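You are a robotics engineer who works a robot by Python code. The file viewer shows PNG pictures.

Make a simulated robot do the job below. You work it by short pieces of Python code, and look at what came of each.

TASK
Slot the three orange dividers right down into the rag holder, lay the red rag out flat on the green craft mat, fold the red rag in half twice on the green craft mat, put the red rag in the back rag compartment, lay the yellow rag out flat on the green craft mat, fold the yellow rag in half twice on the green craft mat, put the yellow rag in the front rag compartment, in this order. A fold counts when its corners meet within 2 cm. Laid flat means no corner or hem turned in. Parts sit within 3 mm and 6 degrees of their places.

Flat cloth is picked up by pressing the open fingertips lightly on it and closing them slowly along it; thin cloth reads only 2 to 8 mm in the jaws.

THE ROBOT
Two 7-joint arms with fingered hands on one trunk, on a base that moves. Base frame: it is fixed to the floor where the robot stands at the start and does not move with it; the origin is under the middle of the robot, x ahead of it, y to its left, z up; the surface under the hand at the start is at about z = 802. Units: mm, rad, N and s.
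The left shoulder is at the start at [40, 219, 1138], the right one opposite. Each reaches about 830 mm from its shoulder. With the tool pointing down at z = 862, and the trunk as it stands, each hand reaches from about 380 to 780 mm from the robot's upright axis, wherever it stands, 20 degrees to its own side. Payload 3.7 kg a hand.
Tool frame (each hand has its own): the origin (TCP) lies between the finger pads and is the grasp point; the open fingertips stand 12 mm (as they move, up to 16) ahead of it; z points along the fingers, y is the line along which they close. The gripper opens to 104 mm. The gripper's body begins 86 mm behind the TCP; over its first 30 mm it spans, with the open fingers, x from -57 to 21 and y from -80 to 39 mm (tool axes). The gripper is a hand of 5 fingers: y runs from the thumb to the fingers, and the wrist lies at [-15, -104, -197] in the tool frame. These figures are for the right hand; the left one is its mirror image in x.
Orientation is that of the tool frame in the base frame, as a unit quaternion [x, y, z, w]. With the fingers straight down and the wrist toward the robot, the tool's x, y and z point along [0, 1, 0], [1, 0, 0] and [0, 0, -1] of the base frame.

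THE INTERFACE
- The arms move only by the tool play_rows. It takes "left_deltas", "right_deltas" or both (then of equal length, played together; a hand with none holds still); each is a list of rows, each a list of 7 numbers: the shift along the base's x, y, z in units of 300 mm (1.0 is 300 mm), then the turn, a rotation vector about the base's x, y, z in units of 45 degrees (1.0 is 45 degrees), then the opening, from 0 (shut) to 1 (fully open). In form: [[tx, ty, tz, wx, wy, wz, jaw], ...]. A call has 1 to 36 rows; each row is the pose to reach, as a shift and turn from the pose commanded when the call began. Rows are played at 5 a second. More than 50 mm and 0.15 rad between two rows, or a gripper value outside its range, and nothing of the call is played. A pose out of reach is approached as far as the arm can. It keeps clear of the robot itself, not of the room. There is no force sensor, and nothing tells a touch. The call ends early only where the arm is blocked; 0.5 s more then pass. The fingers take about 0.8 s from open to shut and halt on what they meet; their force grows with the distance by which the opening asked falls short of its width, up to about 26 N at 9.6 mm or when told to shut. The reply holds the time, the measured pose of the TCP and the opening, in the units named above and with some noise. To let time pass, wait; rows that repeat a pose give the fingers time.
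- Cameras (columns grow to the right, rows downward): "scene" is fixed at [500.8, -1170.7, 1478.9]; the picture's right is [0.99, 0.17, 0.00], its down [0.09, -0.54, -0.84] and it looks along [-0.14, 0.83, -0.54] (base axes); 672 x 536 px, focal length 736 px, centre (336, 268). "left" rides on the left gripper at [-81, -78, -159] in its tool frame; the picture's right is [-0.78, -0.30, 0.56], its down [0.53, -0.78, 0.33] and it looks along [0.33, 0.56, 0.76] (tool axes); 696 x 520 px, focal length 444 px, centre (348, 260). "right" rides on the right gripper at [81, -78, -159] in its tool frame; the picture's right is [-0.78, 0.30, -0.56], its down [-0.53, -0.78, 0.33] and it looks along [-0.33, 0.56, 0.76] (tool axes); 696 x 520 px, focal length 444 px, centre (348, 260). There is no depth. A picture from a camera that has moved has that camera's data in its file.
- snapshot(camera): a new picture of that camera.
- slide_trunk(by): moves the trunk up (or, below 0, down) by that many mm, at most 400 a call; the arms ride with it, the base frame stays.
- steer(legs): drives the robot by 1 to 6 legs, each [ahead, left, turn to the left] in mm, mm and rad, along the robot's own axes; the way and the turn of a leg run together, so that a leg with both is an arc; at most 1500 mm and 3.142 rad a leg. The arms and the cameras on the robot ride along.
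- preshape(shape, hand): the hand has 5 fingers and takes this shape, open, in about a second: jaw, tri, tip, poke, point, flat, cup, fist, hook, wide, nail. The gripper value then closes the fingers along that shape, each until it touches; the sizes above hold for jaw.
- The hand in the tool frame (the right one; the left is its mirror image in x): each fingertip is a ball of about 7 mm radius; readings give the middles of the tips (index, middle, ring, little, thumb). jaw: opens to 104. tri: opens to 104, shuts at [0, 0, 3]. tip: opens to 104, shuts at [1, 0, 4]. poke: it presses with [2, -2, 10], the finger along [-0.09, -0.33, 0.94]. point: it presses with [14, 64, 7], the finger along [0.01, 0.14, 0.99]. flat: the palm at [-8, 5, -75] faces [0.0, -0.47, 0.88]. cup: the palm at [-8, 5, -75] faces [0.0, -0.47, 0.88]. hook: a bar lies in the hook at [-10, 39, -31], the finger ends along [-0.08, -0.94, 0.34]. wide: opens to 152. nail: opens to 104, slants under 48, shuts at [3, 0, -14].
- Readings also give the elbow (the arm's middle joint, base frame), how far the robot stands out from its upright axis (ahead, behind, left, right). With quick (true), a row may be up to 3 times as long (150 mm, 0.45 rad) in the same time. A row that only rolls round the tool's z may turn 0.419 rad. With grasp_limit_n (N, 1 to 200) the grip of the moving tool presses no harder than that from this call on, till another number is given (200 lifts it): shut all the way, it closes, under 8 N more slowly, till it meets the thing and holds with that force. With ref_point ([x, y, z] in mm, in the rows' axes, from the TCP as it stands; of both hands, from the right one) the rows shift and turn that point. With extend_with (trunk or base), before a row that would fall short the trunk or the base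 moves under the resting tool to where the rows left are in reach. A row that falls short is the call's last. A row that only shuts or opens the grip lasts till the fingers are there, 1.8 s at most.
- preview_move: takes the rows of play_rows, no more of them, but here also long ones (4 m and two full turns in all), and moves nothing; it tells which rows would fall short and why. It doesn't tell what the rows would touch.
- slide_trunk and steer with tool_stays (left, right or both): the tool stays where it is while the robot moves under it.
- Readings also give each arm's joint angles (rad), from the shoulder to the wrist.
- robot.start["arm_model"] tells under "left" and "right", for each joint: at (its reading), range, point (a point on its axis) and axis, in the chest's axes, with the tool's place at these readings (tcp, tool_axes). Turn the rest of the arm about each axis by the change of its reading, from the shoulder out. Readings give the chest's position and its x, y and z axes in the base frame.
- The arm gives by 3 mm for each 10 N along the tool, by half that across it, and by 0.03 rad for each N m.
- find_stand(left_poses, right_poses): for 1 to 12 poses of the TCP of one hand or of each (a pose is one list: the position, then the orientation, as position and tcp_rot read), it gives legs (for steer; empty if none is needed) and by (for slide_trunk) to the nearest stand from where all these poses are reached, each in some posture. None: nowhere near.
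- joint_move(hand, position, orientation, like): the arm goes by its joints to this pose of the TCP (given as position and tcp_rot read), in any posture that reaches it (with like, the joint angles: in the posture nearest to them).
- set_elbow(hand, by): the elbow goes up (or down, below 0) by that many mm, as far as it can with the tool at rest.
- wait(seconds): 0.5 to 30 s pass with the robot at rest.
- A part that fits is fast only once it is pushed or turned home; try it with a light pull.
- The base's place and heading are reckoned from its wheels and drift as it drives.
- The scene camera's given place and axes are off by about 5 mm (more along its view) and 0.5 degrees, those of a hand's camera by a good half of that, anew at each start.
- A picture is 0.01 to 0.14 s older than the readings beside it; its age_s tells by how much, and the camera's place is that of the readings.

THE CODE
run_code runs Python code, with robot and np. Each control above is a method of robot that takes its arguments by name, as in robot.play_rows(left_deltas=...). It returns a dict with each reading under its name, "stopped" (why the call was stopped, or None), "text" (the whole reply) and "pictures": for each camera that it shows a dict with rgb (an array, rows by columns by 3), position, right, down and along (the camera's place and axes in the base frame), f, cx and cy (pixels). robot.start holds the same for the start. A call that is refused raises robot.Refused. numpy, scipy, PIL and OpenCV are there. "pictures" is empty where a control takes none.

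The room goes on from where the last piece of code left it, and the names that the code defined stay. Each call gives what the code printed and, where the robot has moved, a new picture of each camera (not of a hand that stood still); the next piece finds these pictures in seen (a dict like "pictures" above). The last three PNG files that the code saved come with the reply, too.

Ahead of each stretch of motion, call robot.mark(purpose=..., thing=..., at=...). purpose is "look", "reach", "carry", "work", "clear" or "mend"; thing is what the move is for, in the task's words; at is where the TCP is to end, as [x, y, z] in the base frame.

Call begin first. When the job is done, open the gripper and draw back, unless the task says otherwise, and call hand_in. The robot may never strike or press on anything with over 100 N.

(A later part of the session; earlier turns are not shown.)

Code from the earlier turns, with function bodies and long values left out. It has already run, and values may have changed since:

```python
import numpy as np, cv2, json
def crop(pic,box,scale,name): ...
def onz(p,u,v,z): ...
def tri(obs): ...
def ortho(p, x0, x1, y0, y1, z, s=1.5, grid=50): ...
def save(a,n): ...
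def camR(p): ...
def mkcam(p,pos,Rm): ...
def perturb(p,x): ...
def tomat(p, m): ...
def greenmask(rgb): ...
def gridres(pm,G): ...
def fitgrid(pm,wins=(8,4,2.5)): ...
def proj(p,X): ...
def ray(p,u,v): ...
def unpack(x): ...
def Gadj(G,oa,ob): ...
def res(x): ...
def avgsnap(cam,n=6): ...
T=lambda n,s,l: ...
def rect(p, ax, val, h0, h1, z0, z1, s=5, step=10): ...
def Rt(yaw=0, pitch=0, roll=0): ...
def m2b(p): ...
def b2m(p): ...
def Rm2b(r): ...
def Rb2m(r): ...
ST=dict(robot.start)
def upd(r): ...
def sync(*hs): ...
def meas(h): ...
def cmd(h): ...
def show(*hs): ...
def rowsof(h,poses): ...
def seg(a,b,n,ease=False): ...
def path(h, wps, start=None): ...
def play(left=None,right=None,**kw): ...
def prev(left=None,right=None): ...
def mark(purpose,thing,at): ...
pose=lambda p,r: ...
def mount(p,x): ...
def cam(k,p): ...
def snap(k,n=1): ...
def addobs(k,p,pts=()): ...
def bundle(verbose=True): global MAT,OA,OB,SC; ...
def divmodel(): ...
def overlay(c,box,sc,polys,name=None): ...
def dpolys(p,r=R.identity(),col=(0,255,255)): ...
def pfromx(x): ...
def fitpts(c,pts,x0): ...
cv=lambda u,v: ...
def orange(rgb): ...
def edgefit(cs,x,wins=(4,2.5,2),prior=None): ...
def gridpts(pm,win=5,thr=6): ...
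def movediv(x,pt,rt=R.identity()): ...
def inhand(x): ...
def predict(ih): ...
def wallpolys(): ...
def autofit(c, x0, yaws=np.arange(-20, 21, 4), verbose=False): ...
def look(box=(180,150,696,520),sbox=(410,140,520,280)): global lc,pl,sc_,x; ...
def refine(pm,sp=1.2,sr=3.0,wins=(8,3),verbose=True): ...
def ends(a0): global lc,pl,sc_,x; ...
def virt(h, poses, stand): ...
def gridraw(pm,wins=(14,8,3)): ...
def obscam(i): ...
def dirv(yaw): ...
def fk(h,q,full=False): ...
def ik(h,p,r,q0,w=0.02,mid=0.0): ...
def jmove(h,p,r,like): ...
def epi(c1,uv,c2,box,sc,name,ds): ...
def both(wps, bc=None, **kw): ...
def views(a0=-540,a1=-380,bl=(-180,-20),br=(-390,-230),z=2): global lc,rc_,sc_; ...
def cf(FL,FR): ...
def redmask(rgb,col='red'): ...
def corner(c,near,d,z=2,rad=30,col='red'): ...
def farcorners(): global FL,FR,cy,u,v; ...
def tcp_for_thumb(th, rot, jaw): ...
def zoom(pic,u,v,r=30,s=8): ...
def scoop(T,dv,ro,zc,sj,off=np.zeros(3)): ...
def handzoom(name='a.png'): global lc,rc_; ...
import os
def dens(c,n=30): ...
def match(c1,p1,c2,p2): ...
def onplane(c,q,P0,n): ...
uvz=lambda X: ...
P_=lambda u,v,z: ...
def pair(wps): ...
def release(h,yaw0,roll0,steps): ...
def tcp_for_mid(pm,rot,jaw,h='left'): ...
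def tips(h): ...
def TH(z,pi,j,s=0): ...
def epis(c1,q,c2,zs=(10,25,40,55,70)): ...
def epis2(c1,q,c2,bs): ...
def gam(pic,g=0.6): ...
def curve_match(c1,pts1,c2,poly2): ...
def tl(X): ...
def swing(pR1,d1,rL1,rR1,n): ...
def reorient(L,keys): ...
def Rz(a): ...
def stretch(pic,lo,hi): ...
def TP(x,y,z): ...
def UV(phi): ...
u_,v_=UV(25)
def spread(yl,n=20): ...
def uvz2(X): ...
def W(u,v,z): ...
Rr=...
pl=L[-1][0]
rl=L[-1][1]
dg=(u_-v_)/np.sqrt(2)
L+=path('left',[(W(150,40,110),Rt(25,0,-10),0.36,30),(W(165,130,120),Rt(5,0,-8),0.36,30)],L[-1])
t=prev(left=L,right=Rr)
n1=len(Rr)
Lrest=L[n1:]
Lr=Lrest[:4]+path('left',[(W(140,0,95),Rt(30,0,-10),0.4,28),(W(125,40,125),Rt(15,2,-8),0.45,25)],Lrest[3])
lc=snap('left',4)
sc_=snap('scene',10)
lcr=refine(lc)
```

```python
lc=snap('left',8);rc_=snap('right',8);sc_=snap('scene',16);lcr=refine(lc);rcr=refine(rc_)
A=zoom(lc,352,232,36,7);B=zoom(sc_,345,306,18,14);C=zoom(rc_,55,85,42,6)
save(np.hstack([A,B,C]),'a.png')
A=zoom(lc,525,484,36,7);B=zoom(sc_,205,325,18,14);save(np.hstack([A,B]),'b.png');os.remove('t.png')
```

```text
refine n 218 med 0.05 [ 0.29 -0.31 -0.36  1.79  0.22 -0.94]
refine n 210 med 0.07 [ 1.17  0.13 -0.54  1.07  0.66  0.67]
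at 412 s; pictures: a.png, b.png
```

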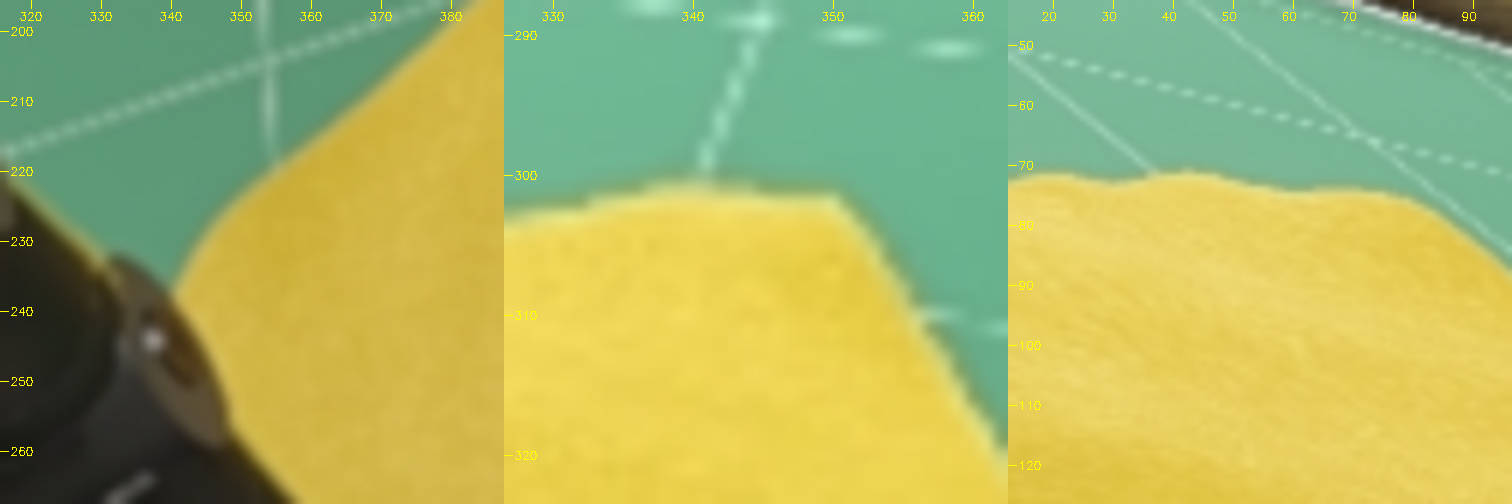

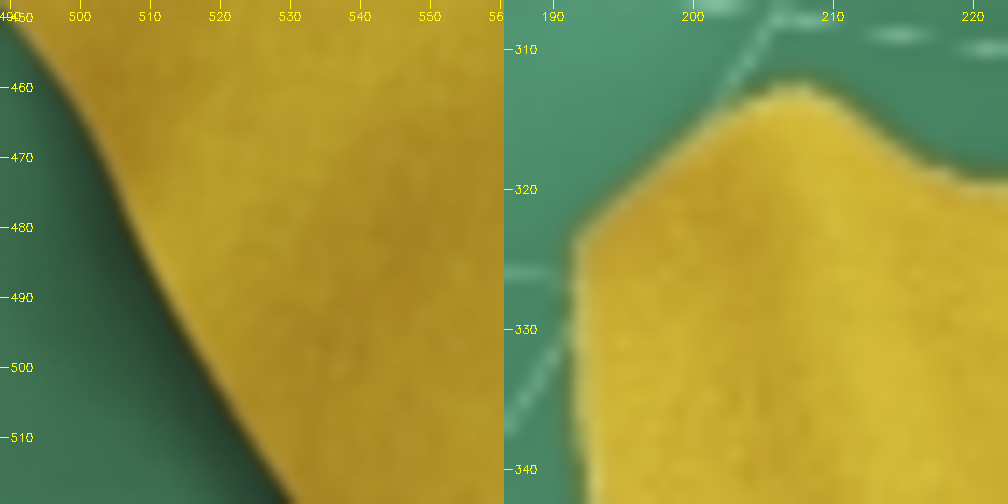

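```python
for P in ([-282,-81,2],[-281,-90,8],[-280,-95,12],[-298,-93,8],[-300,-90,2],[-270,-100,2],[-270,-100,8]):
    print(P,proj(lcr,P).round(1),proj(sc_,P).round(1),proj(rcr,P).round(1))
print(tri([(sc_,350.5,302),(rcr,79,75.5)]),tri([(sc_,350.5,302),(lcr,346,227)]),tri([(lcr,346,227),(rcr,79,75.5)]))
print('hump',tri([(sc_,206.5,313),(lcr,511,488)]),tri([(sc_,206.5,313),(lcr,516,497)]))
print(onz(sc_,191.5,323.5,2))
```

```text
[-282, -81, 2] [336.8 238.8] [351.3 301.6] [62.3 75.1]
[-281, -90, 8] [342.8 231.5] [350.7 301.9] [73.3 74. ]
[-280, -95, 12] [345.9 226.5] [350.7 301.7] [80.3 72.8]
[-298, -93, 8] [347.  247.7] [339.7 301.4] [54.1 70.9]
[-300, -90, 2] [347.1 253.9] [338.8 303.3] [46.6 75.9]
[-270, -100, 2] [355.8 220.8] [356.2 309.7] [92.3 90.6]
[-270, -100, 8] [352.7 217.3] [356.3 306.6] [94.7 83.6]
(array([-280.3,  -94.4,   10.1]), [0.7, 0.7]) (array([-280.2,  -95. ,   11.5]), [0.1, 0.1]) (array([-278.8,  -93.7,    9.3]), [0.4, 0.4])
hump (array([-481.1, -184.9,   18.8]), [0.0, 0.0]) (array([-483.4, -185.2,   18. ]), [2.2, 2.2])
[-502.93 -194.32    2.  ]
at 412 s; pictures: none, as the robot has not moved
```

```python
Rr=path('right',[(W(-116,-12,24),Rt(25,30,8),0.14,10),(W(-118,-17,25),Rt(27,16,5),0.4,10),(W(-119,-20,27),Rt(30,3,0),0.62,10),(W(-118,-16,48),Rt(36,3,0),0.62,18)])
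print(len(Rr),prev(right=Rr)[:100])
mark('clear','yellow rag',Rr[-1][0]);play(right=Rr);show('right')
lc=snap('left',4);rc_=snap('right',4);sc_=snap('scene',10);rcr=refine(rc_)
save(ortho(sc_,-540,-100,-460,-20,2,2.2),'a.png');save(ortho(rcr,-520,-280,-460,-220,2,4,20),'b.png')
```

```text
7 every row is in reach
right fingertips at the last pose, as now bent (base frame): [[266.0, -536.0, 
right at [-377.25 -397.2    46.99] err [-2.62 -1.   -1.01] rot err deg [-0.36  0.01  0.07] gap 65.0 q [1.091, 0.97, -1.363, 2.121, 0.86, -0.948, 0.614] t 413.9
refine n 132 med 0.05 [ 1.36 -0.97  0.39 -0.94 -0.49 -0.3 ]
at 414 s; pictures: scene, right, a.png, b.png
```

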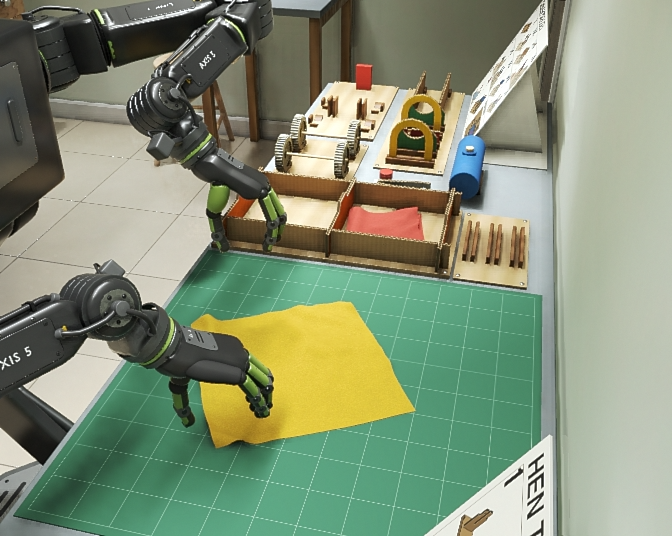

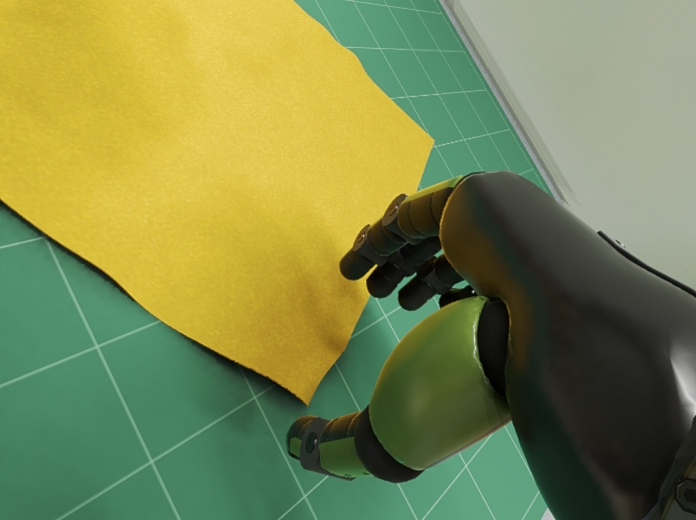

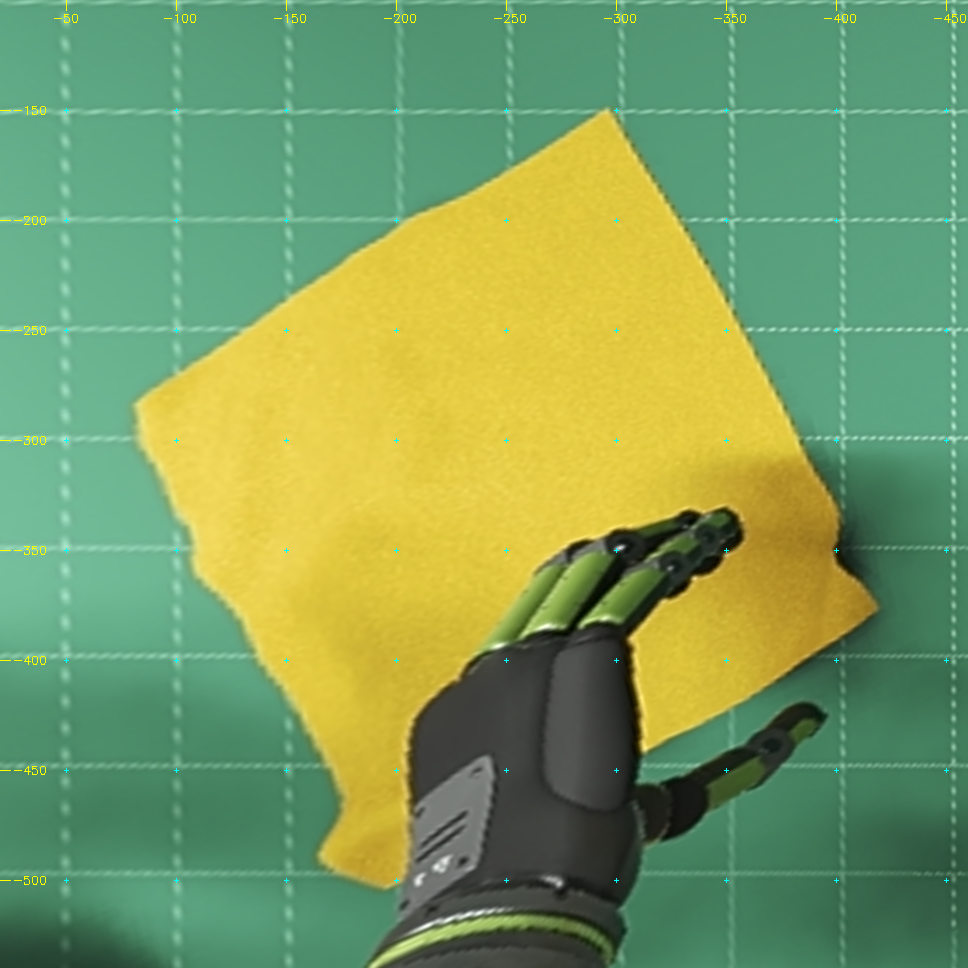

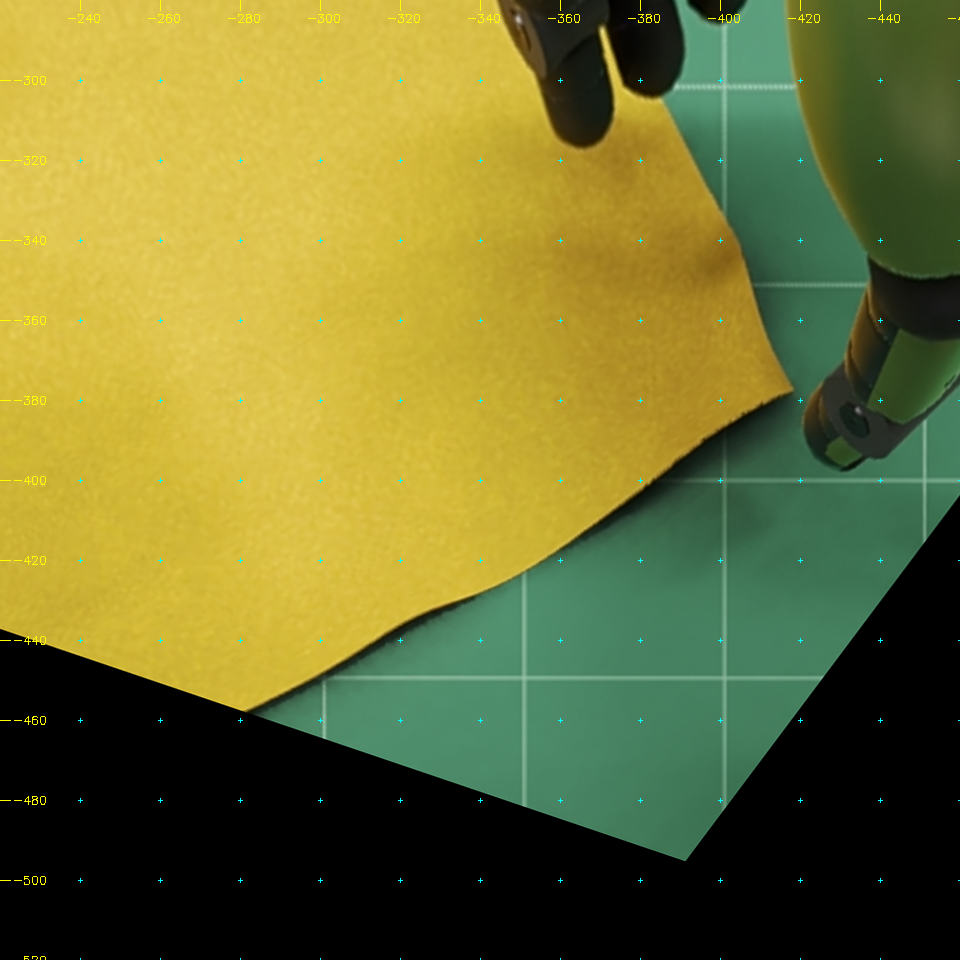

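```python
u_,v_=UV(28.5)
NL=np.array([-503,-194.3,0]);NR=np.array([-377,-418,0.]);FR=np.array([-149,-296,0.]);FL=np.array([-283,-80,0.])
def TH_(P,du,dv,z,rot,j): return (tcp_for_thumb(P+du*u_+dv*v_+[0,0,z],rot,j),rot,j)
for yw in (-55,-40):
  for pit in (22,12):
    r_=Rt(yw,pit,-5)
    L=path('left',[(*TH_(NL,-9,8,45,r_,0.3),25),(*TH_(NL,-9,7,8.3,r_,0.3),12),(*TH_(NL,-9,-2,8.3,r_,0.3),5),(*TH_(NL,14,22,8.3,r_,0.3),10),(*TH_(NL,-14,18,8.3,r_,0.3),10)])
    r2=Rt(-10,pit,-5);L+=path('left',[(*TH_(NL,-13,13,9,r2,0.3),10)],L[-1])
    print(yw,pit,len(L),prev(left=L)[:260].replace('\n',' '))
print(b2m(ST['chest position']))
```

```text
-55 22 30 left hand would fall short: row 4, 5, 6 (row 4: joint 4 at its end (1 is at the shoulder); short by 11.0 mm and 0.122 rad; another posture of the arm reaches the last pose; with extend_with the robot looks for a place from which the rows are in reach) left fin
-55 12 30 every row is in reach left fingertips at the last pose, as now bent (base frame): [[216.0, -358.0, 822.0], [221.0, -341.0, 821.0], [225.0, -325.0, 824.0], [229.0, -310.0, 834.0], [160.0, -337.0, 810.0]]
-40 22 26 left hand would fall short: row 3, 4, 5, 6, 7, 8 (row 3: joint 4 at its end (1 is at the shoulder); short by 7.0 mm and 0.07 rad; another posture of the arm reaches the last pose; with extend_with the robot looks for a place from which the rows are in reach) l
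-40 12 26 every row is in reach left fingertips at the last pose, as now bent (base frame): [[216.0, -358.0, 822.0], [221.0, -341.0, 821.0], [225.0, -325.0, 824.0], [229.0, -310.0, 834.0], [160.0, -337.0, 810.0]]
[-816.81 -258.04  340.79]
at 414 s; pictures: scene
```

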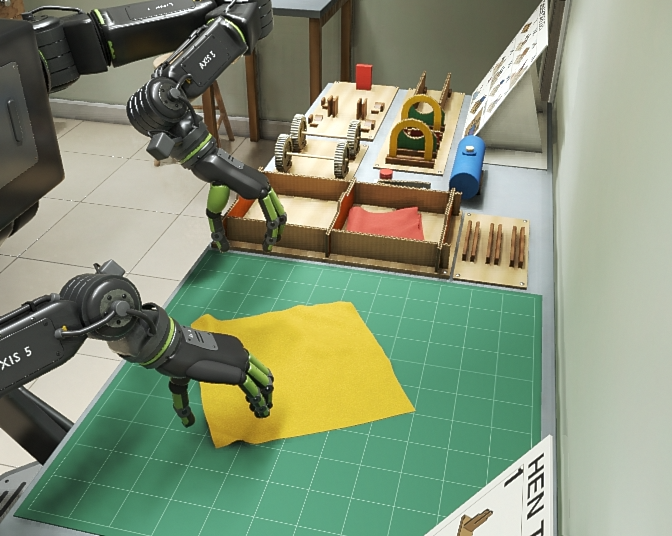

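```python
rA=Rt(-48,14,-5)
L=path('left',[(np.array([-452,-185,85.]),Rt(-20,5,-6),0.36,22),(*TH_(NL,-9,9,32,rA,0.3),18)])
t=prev(left=L);print(len(L),t[:200])
if t.startswith('every'):
    mark('reach','yellow rag',L[-1][0]);play(left=L);show('left')
    lc=snap('left',6);sc_=snap('scene',8);rc_=snap('right',4);lcr=refine(lc);rcr=refine(rc_)
    save(ortho(lcr,-540,-420,-260,-140,2,7,10),'a.png');crop(gam(lc,0.9),(200,150,520,470),3,'b.png')
    print(tips('left'))
```

```text
9 every row is in reach
left fingertips at the last pose, as now bent (base frame): [[189.0, -382.0, 847.0], [202.0, -372.0, 846.0], [216.0, -361.0, 848.0], [228.0, -352.0, 859.0], [157.0, -331.0, 833.0
left at [-474.65 -213.69   39.09] err [ 1.07  0.65 -1.03] rot err deg [0.26 0.04 0.01] gap 32.0 q [1.548, 0.853, -2.157, 2.379, 0.14, -0.668, 1.44] t 416.2
refine n 272 med 0.08 [ 0.14  0.81  0.05 -0.04 -0.39 -0.69]
refine n 132 med 0.06 [ 1.45 -0.93  0.42 -0.94 -0.15 -0.35]
[[-464.9 -234.6   41.1]
 [-450.8 -224.2   39.5]
 [-438.7 -212.    42. ]
 [-428.2 -201.3   52.8]
 [-489.9 -196.8   29.7]]
at 416 s; pictures: scene, left, a.png, b.png
```

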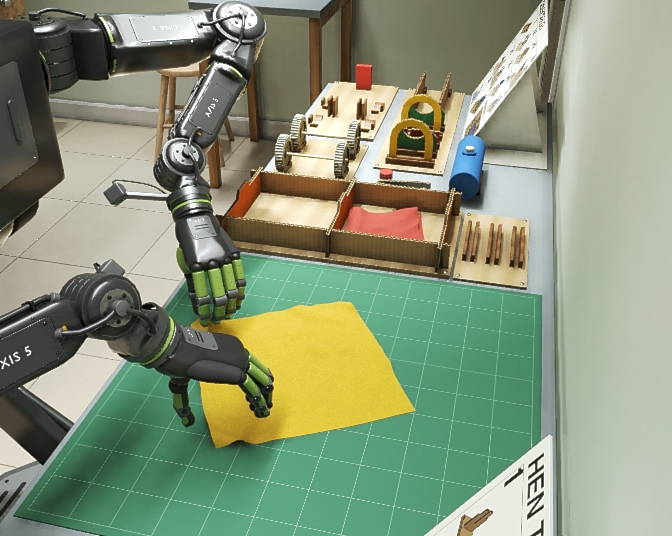

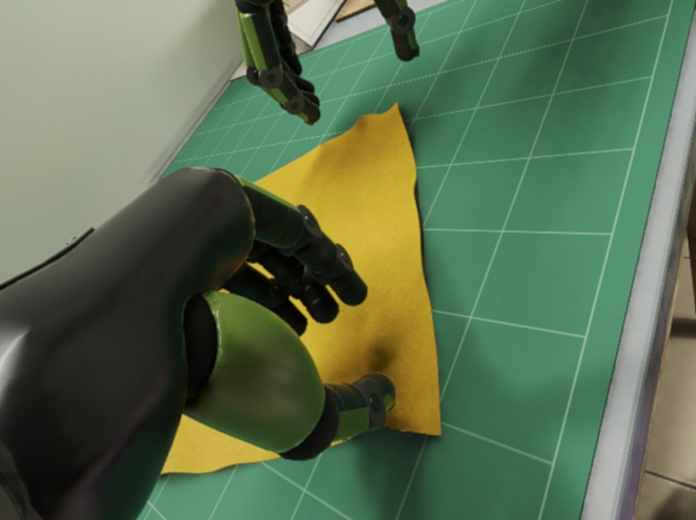

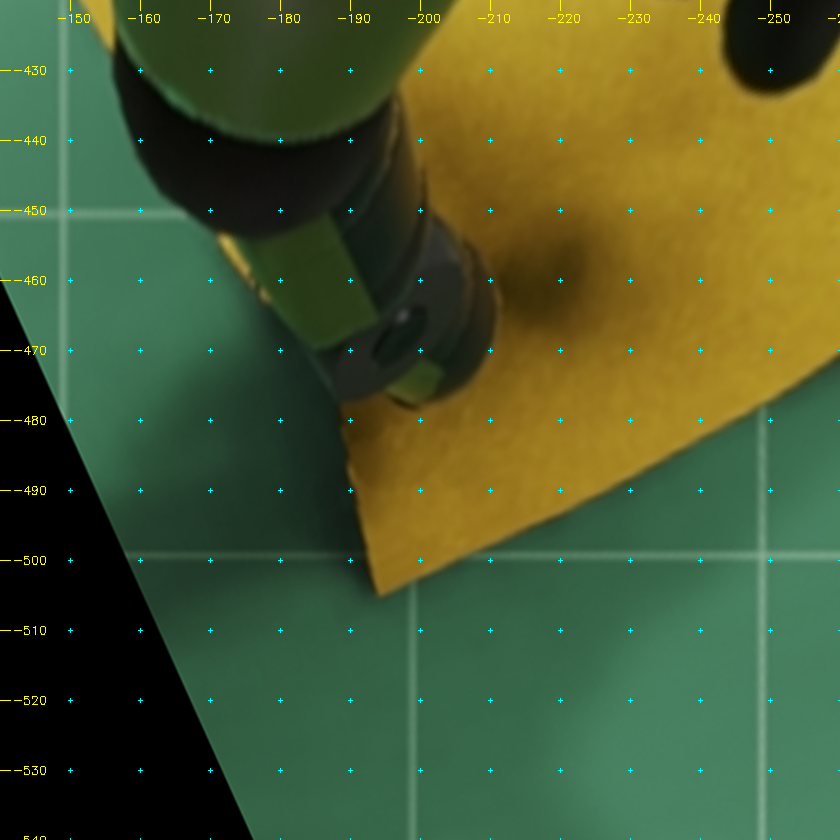

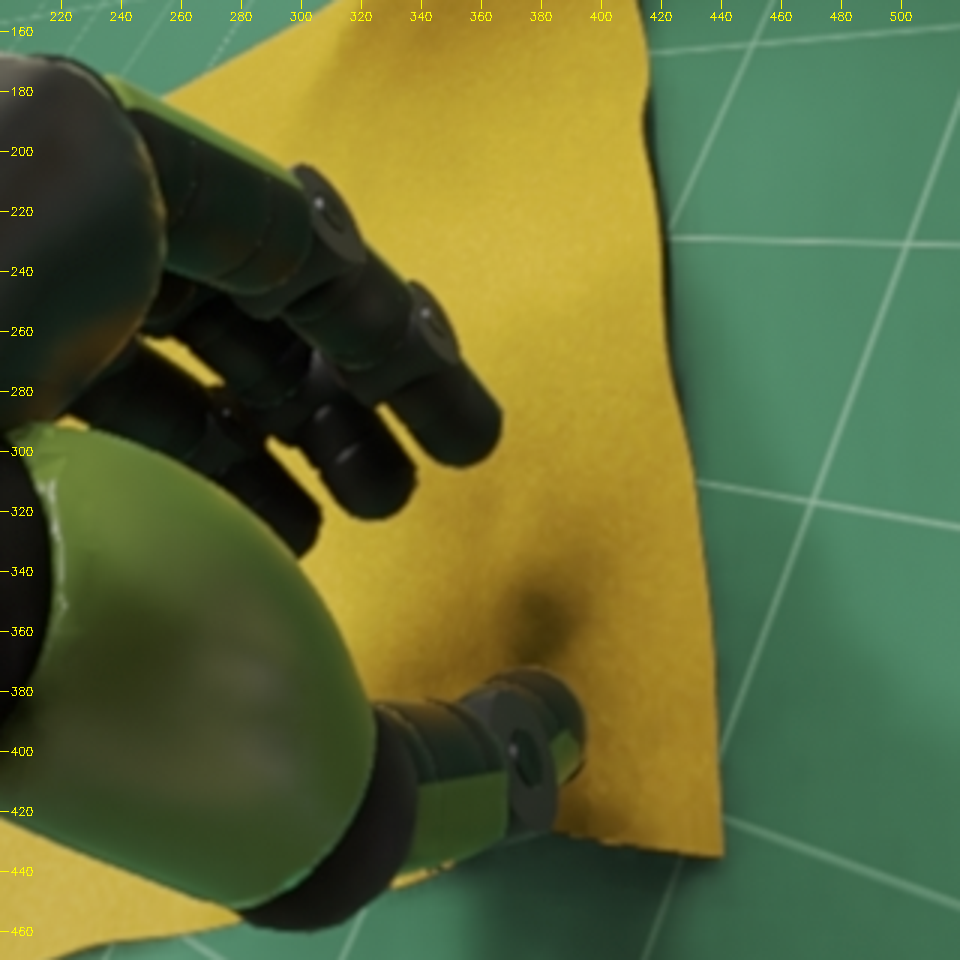

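```python
NL=np.array([-505,-194,0.])
rB=Rt(-50,17,-5)
L=path('left',[(*TH_(NL,-9,8,10.5,rA,0.3),8),(*TH_(NL,-9,2,10,rA,0.3),4),(*TH_(NL,-8,2,24,rA,0.3),8),(*TH_(NL,17,16,26,rB,0.3),14),(*TH_(NL,20,19,14,rB,0.3),12)])
t=prev(left=L);print(len(L),t[:200])
if t.startswith('every'):
    mark('work','yellow rag',L[4][0]);play(left=L);show('left')
    lc=snap('left',6);sc_=snap('scene',8);rc_=snap('right',4);lcr=refine(lc);rcr=refine(rc_)
    save(ortho(lcr,-540,-420,-260,-140,2,7,10),'a.png');crop(gam(lc,0.8),(280,240,480,440),4.5,'b.png');crop(gam(sc_,0.8),(170,280,260,350),9,'c.png')
    print(tips('left'))
```

```text
12 every row is in reach
left fingertips at the last pose, as now bent (base frame): [[177.0, -345.0, 830.0], [192.0, -336.0, 828.0], [205.0, -325.0, 831.0], [217.0, -316.0, 842.0], [156.0, -306.0, 817.0
left at [-486.01 -184.84   22.89] err [-2.37 -0.9  -0.39] rot err deg [0.08 0.02 0.45] gap 32.3 q [1.435, 1.012, -2.166, 2.368, -0.056, -0.532, 1.421] t 419.6
refine n 270 med 0.08 [ 1.84  1.26  0.39  0.   -0.58 -0.1 ]
refine n 131 med 0.05 [ 1.41 -1.    0.5  -0.82 -0.32 -0.33]
[[-476.9 -205.9   26.1]
 [-462.5 -196.    24.6]
 [-450.1 -183.9   27. ]
 [-439.7 -173.1   37.7]
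 [-500.4 -168.    12.3]]
at 420 s; pictures: scene, left, a.png, b.png, c.png
```

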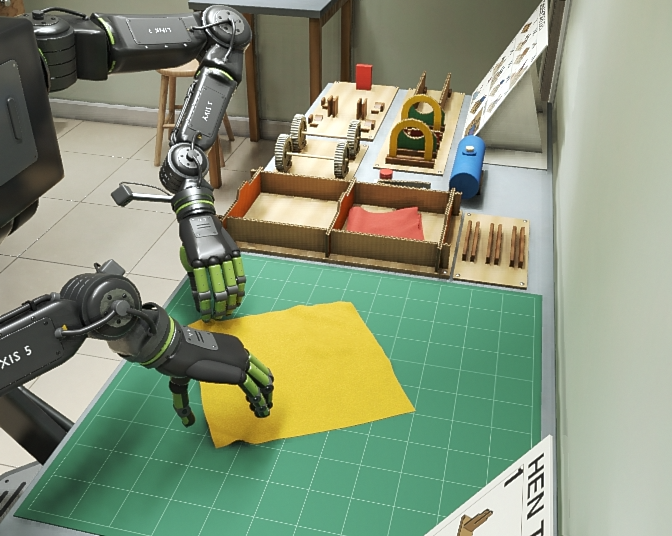

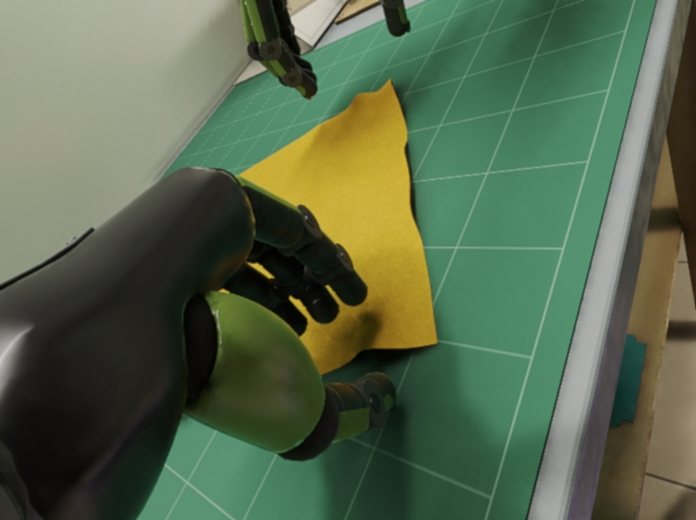

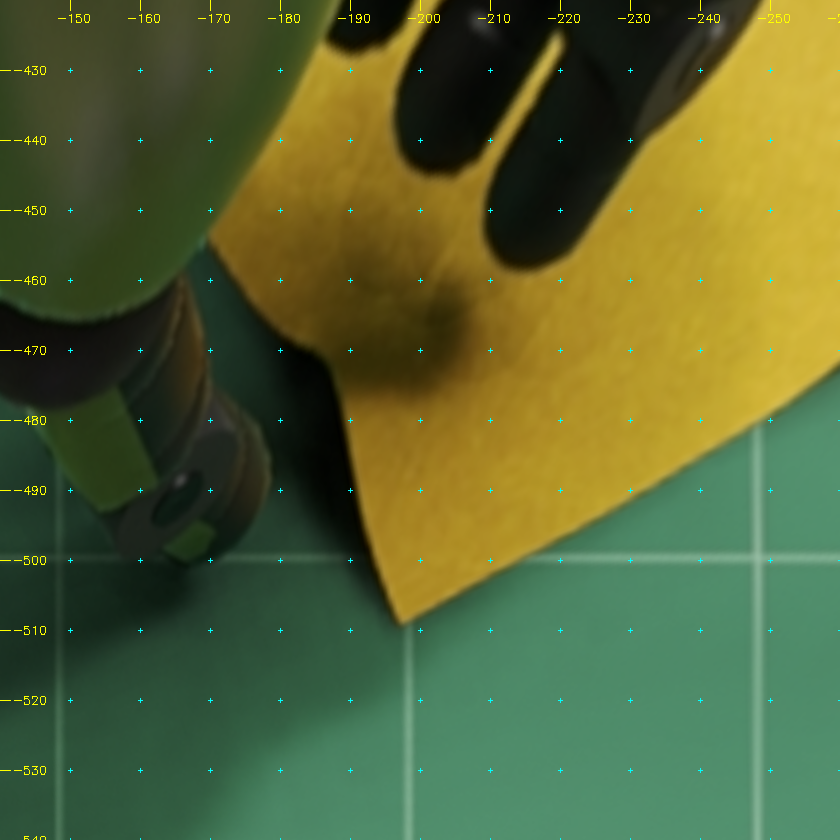

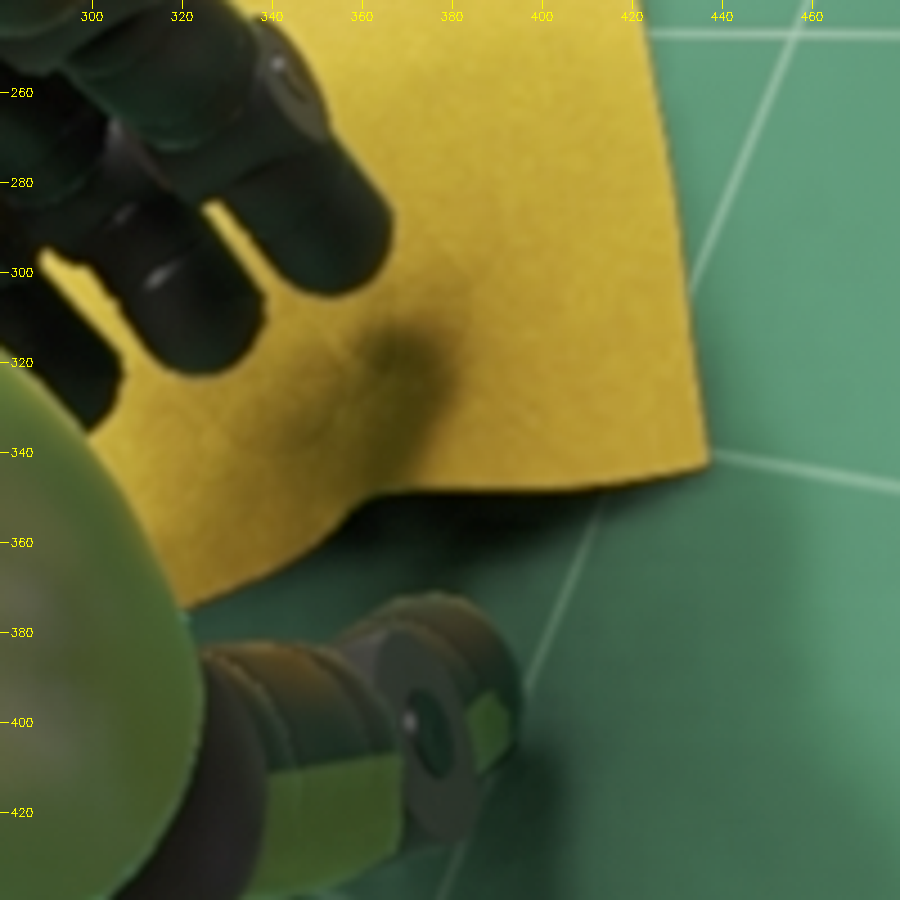

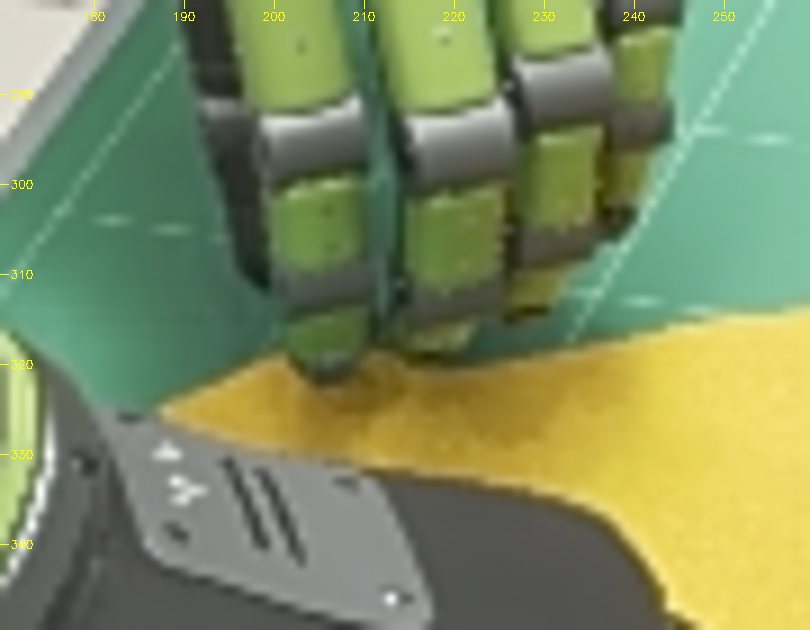

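```python
lc=snap('left',6);sc_=snap('scene',12);lcr=refine(lc)
Tp=onz(lcr,437,343,2);Q=onz(lcr,322,374,2);print(Tp,Q)
n=np.cross(Q-Tp,[0,0,1])
for q in ((420,346.5),(400,348.5),(380,348.5),(365,349),(355,357),(340,365)):
    P=onplane(lcr,q,Tp,n);print(q,P.round(1),((P-Tp)@v_).round(1),proj(sc_,P).round(1))
save(ortho(sc_,-540,-100,-460,-20,2,2.2),'a.png')
```

```text
refine n 271 med 0.08 [ 1.85  1.27  0.39 -0.   -0.56 -0.13]
[-509.34 -197.12    2.  ] [-454.88 -170.34    2.  ]
(420, 346.5) [-502.5 -193.8    2.8] 7.6 [191.9 322.9]
(400, 348.5) [-495.  -190.     5.3] 16.0 [197.4 320.9]
(380, 348.5) [-488.  -186.6    9.3] 23.8 [202.3 318.1]
(365, 349) [-482.5 -183.9   12. ] 29.8 [206.2 316.1]
(355, 357) [-475.6 -180.5    8.2] 37.5 [211.6 317.5]
(340, 365) [-466.4 -176.     5.3] 47.8 [218.6 318.2]
at 420 s; pictures: a.png
```

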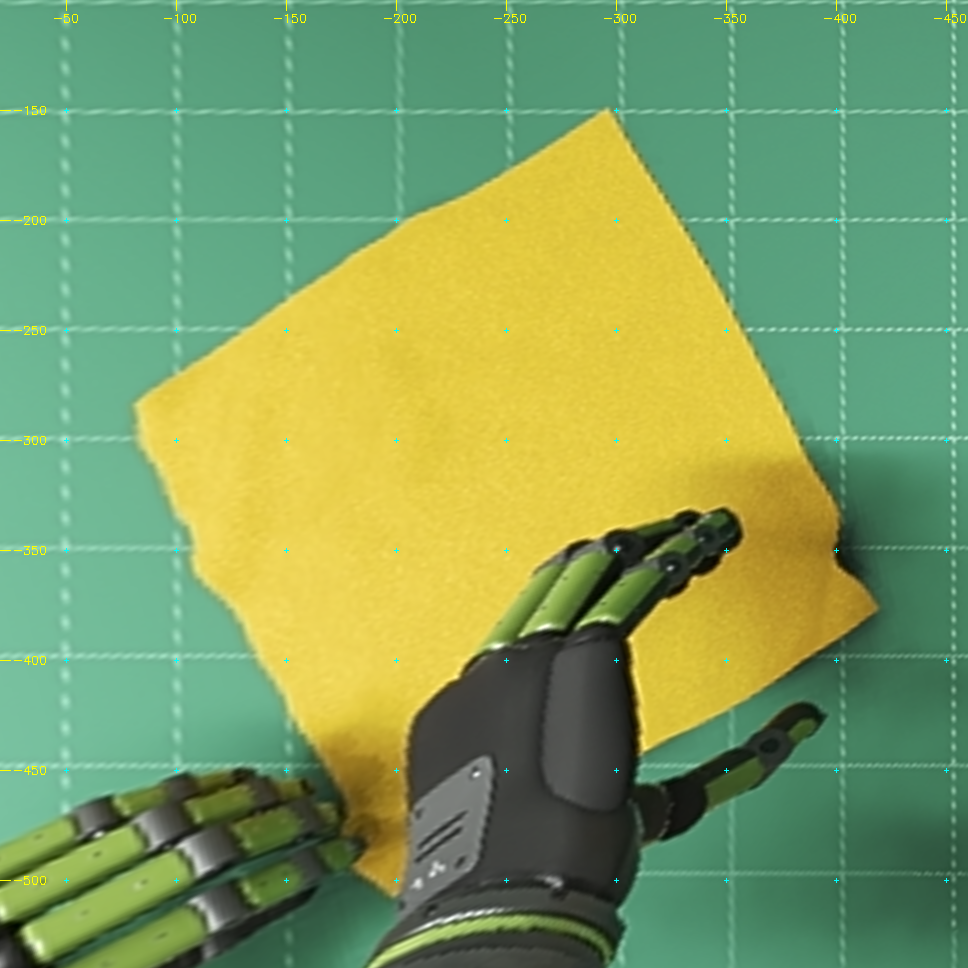

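```python
for P,r_ in (((-250,-100,50),Rt(-60,15,-5)),((-262,-115,45),Rt(-70,20,-5)),((-280,-125,45),Rt(-55,20,-5))):
    try:
        c=virt('left',np.array(P,float),r_);print(np.round(c['position']),proj(c,[-283,-82,4]).round())
    except Exception as e: print(e)
```

```text
Single rotation is not subscriptable.
Single rotation is not subscriptable.
Single rotation is not subscriptable.
at 420 s; pictures: none, as the robot has not moved
```

```python
def vcam(c,h,P,r_):
    p0,q0=meas(h);d=r_*q0.inv();o=dict(c)
    o['position']=np.array(P,float)+d.apply(np.array(c['position'])-p0)
    for k in ('right','down','along'): o[k]=d.apply(np.array(c[k],float))
    return o
for P,r_ in (((-250,-100,50),Rt(-60,15,-5)),((-262,-115,45),Rt(-70,20,-5)),((-280,-125,45),Rt(-55,20,-5)),((-290,-150,50),Rt(-70,25,-5)),((-265,-135,45),Rt(-85,28,0))):
    c=vcam(lcr,'left',P,r_);print(np.round(c['position']),proj(c,[-283,-82,4]).round())
for P,r_ in (((-330,-250,110),Rt(35,3,0)),((-300,-200,110),Rt(20,0,0))):
    c=vcam(rcr,'right',P,r_);print('R',np.round(c['position']),proj(c,[-283,-82,4]).round())
```

```text
[-363.  -30.  187.] [468. 425.]
[-365.  -15.  171.] [444. 451.]
[-405.  -55.  171.] [379. 476.]
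[-396.  -40.  165.] [374. 558.]
[-353.    0.  147.] [465. 493.]
R [-444. -234.  265.] [183. 139.]
R [-398. -152.  269.] [134. 215.]
at 420 s; pictures: none, as the robot has not moved
```

```python
L=path('left',[(np.array([-465,-172,50.]),Rt(-51,13,-5),0.3,18),(np.array([-275,-106,54.]),Rt(-59,15,-5),0.3,36),(np.array([-250,-100,48.]),Rt(-60,15,-5),0.3,26)])
t=prev(left=L);print(len(L),t[:200])
if t.startswith('every'):
    mark('look','yellow rag',L[-1][0]);play(left=L);show('left')
    lc=snap('left',8);lcr=refine(lc)
    save(ortho(lcr,-330,-240,-130,-40,2,9,10),'a.png');crop(gam(lc,0.8),(420,370,530,480),8,'b.png')
```

```text
10 every row is in reach
left fingertips at the last pose, as now bent (base frame): [[413.0, -280.0, 854.0], [429.0, -273.0, 852.0], [444.0, -265.0, 855.0], [457.0, -258.0, 866.0], [399.0, -237.0, 842.0
left at [-251.48 -102.02   47.59] err [-1.48 -2.02 -0.41] rot err deg [-0.12  0.34  0.13] gap 32.3 q [1.81, 0.651, -2.466, 1.361, 0.222, 0.51, 1.473] t 422.1
refine n 217 med 0.04 [ 2.51  0.94 -0.25  1.31  0.24 -2.11]
at 422 s; pictures: scene, left, a.png, b.png
```

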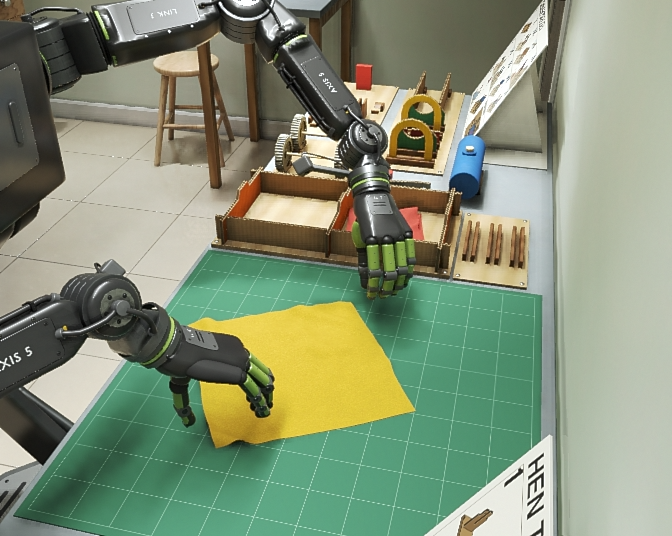

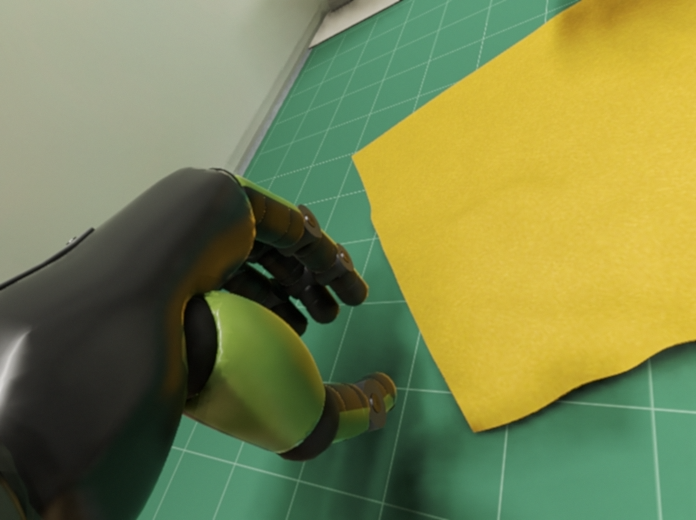

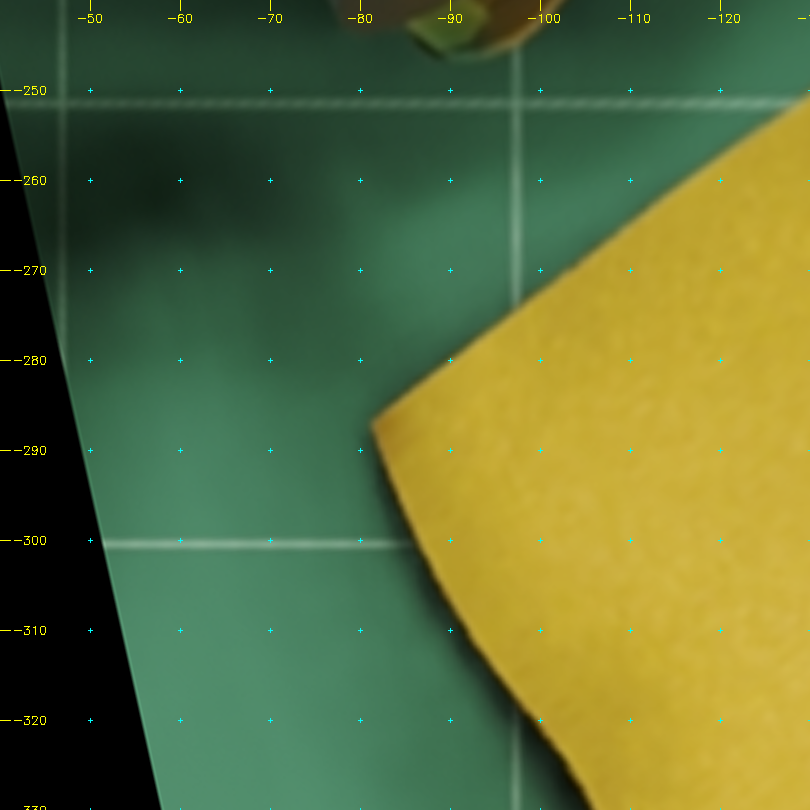

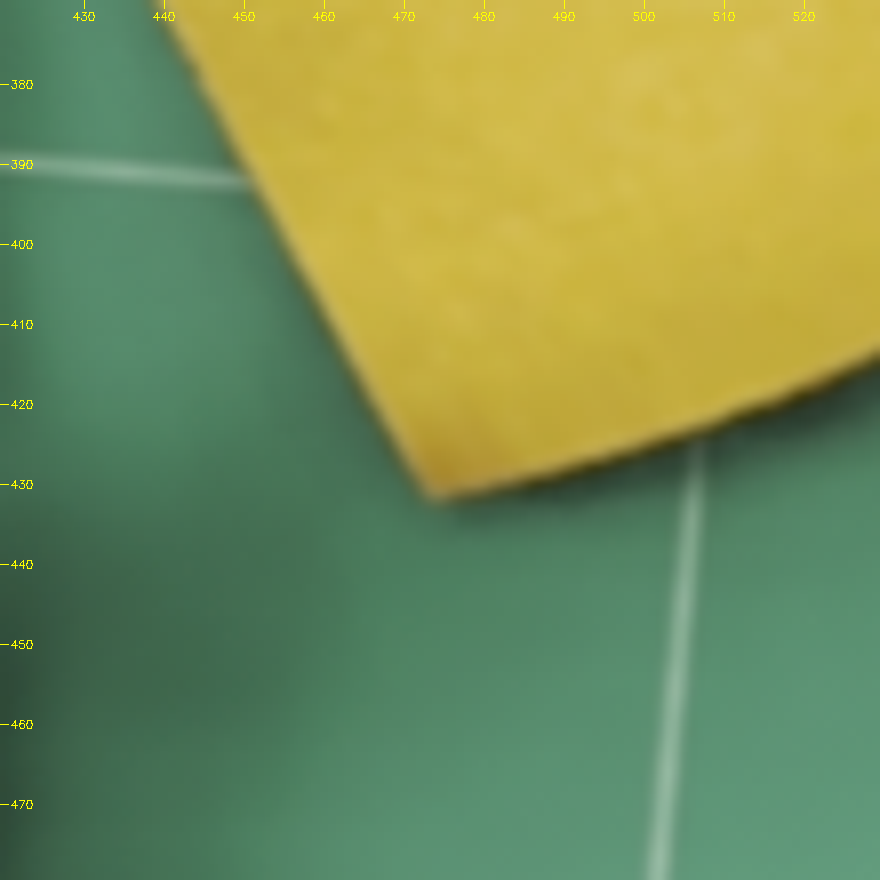

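```python
FL=np.array([-287,-82,0.]);NL=np.array([-509.3,-197.1,0.])
rB=Rt(-56,20,-5)
off=np.array([1.8,0.6,1.3])
def THo(du,dv,z,rot,j): p,r_,j=TH_(NL,du,dv,z,rot,j); return (p+off,r_,j)
L=path('left',[(np.array([-440,-160,48.]),Rt(-56,15,-5),0.3,36),(*THo(20,30,15,rB,0.3),20),(*THo(13,29.5,8.2,rB,0.3),6),(*THo(-10,28.5,8.2,rB,0.3),4)])
t=prev(left=L);print(len(L),t[:200])
if t.startswith('every'):
    mark('reach','yellow rag',L[-1][0]);play(left=L);show('left')
    lc=snap('left',6);sc_=snap('scene',8);lcr=refine(lc)
    crop(gam(lc,0.7),(280,270,480,470),4.5,'b.png');crop(gam(sc_,0.8),(170,280,260,350),9,'c.png');print(tips('left'))
```

```text
17 every row is in reach
left fingertips at the last pose, as now bent (base frame): [[191.0, -372.0, 827.0], [207.0, -365.0, 826.0], [221.0, -356.0, 829.0], [233.0, -347.0, 839.0], [175.0, -331.0, 812.0
left at [-466.27 -209.05   20.49] err [-0.69  0.19  0.58] rot err deg [ 0.11 -0.06  0.08] gap 32.3 q [1.471, 0.923, -2.171, 2.264, -0.129, -0.394, 1.491] t 425.9
refine n 245 med 0.08 [ 1.39  1.45 -0.13  1.62  0.77 -1.52]
[[-459.7 -230.8   24.8]
 [-444.2 -222.6   23.5]
 [-430.7 -211.9   25.8]
 [-419.4 -201.9   36.5]
 [-478.4 -191.2    8.7]]
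at 426 s; pictures: scene, left, b.png, c.png
```

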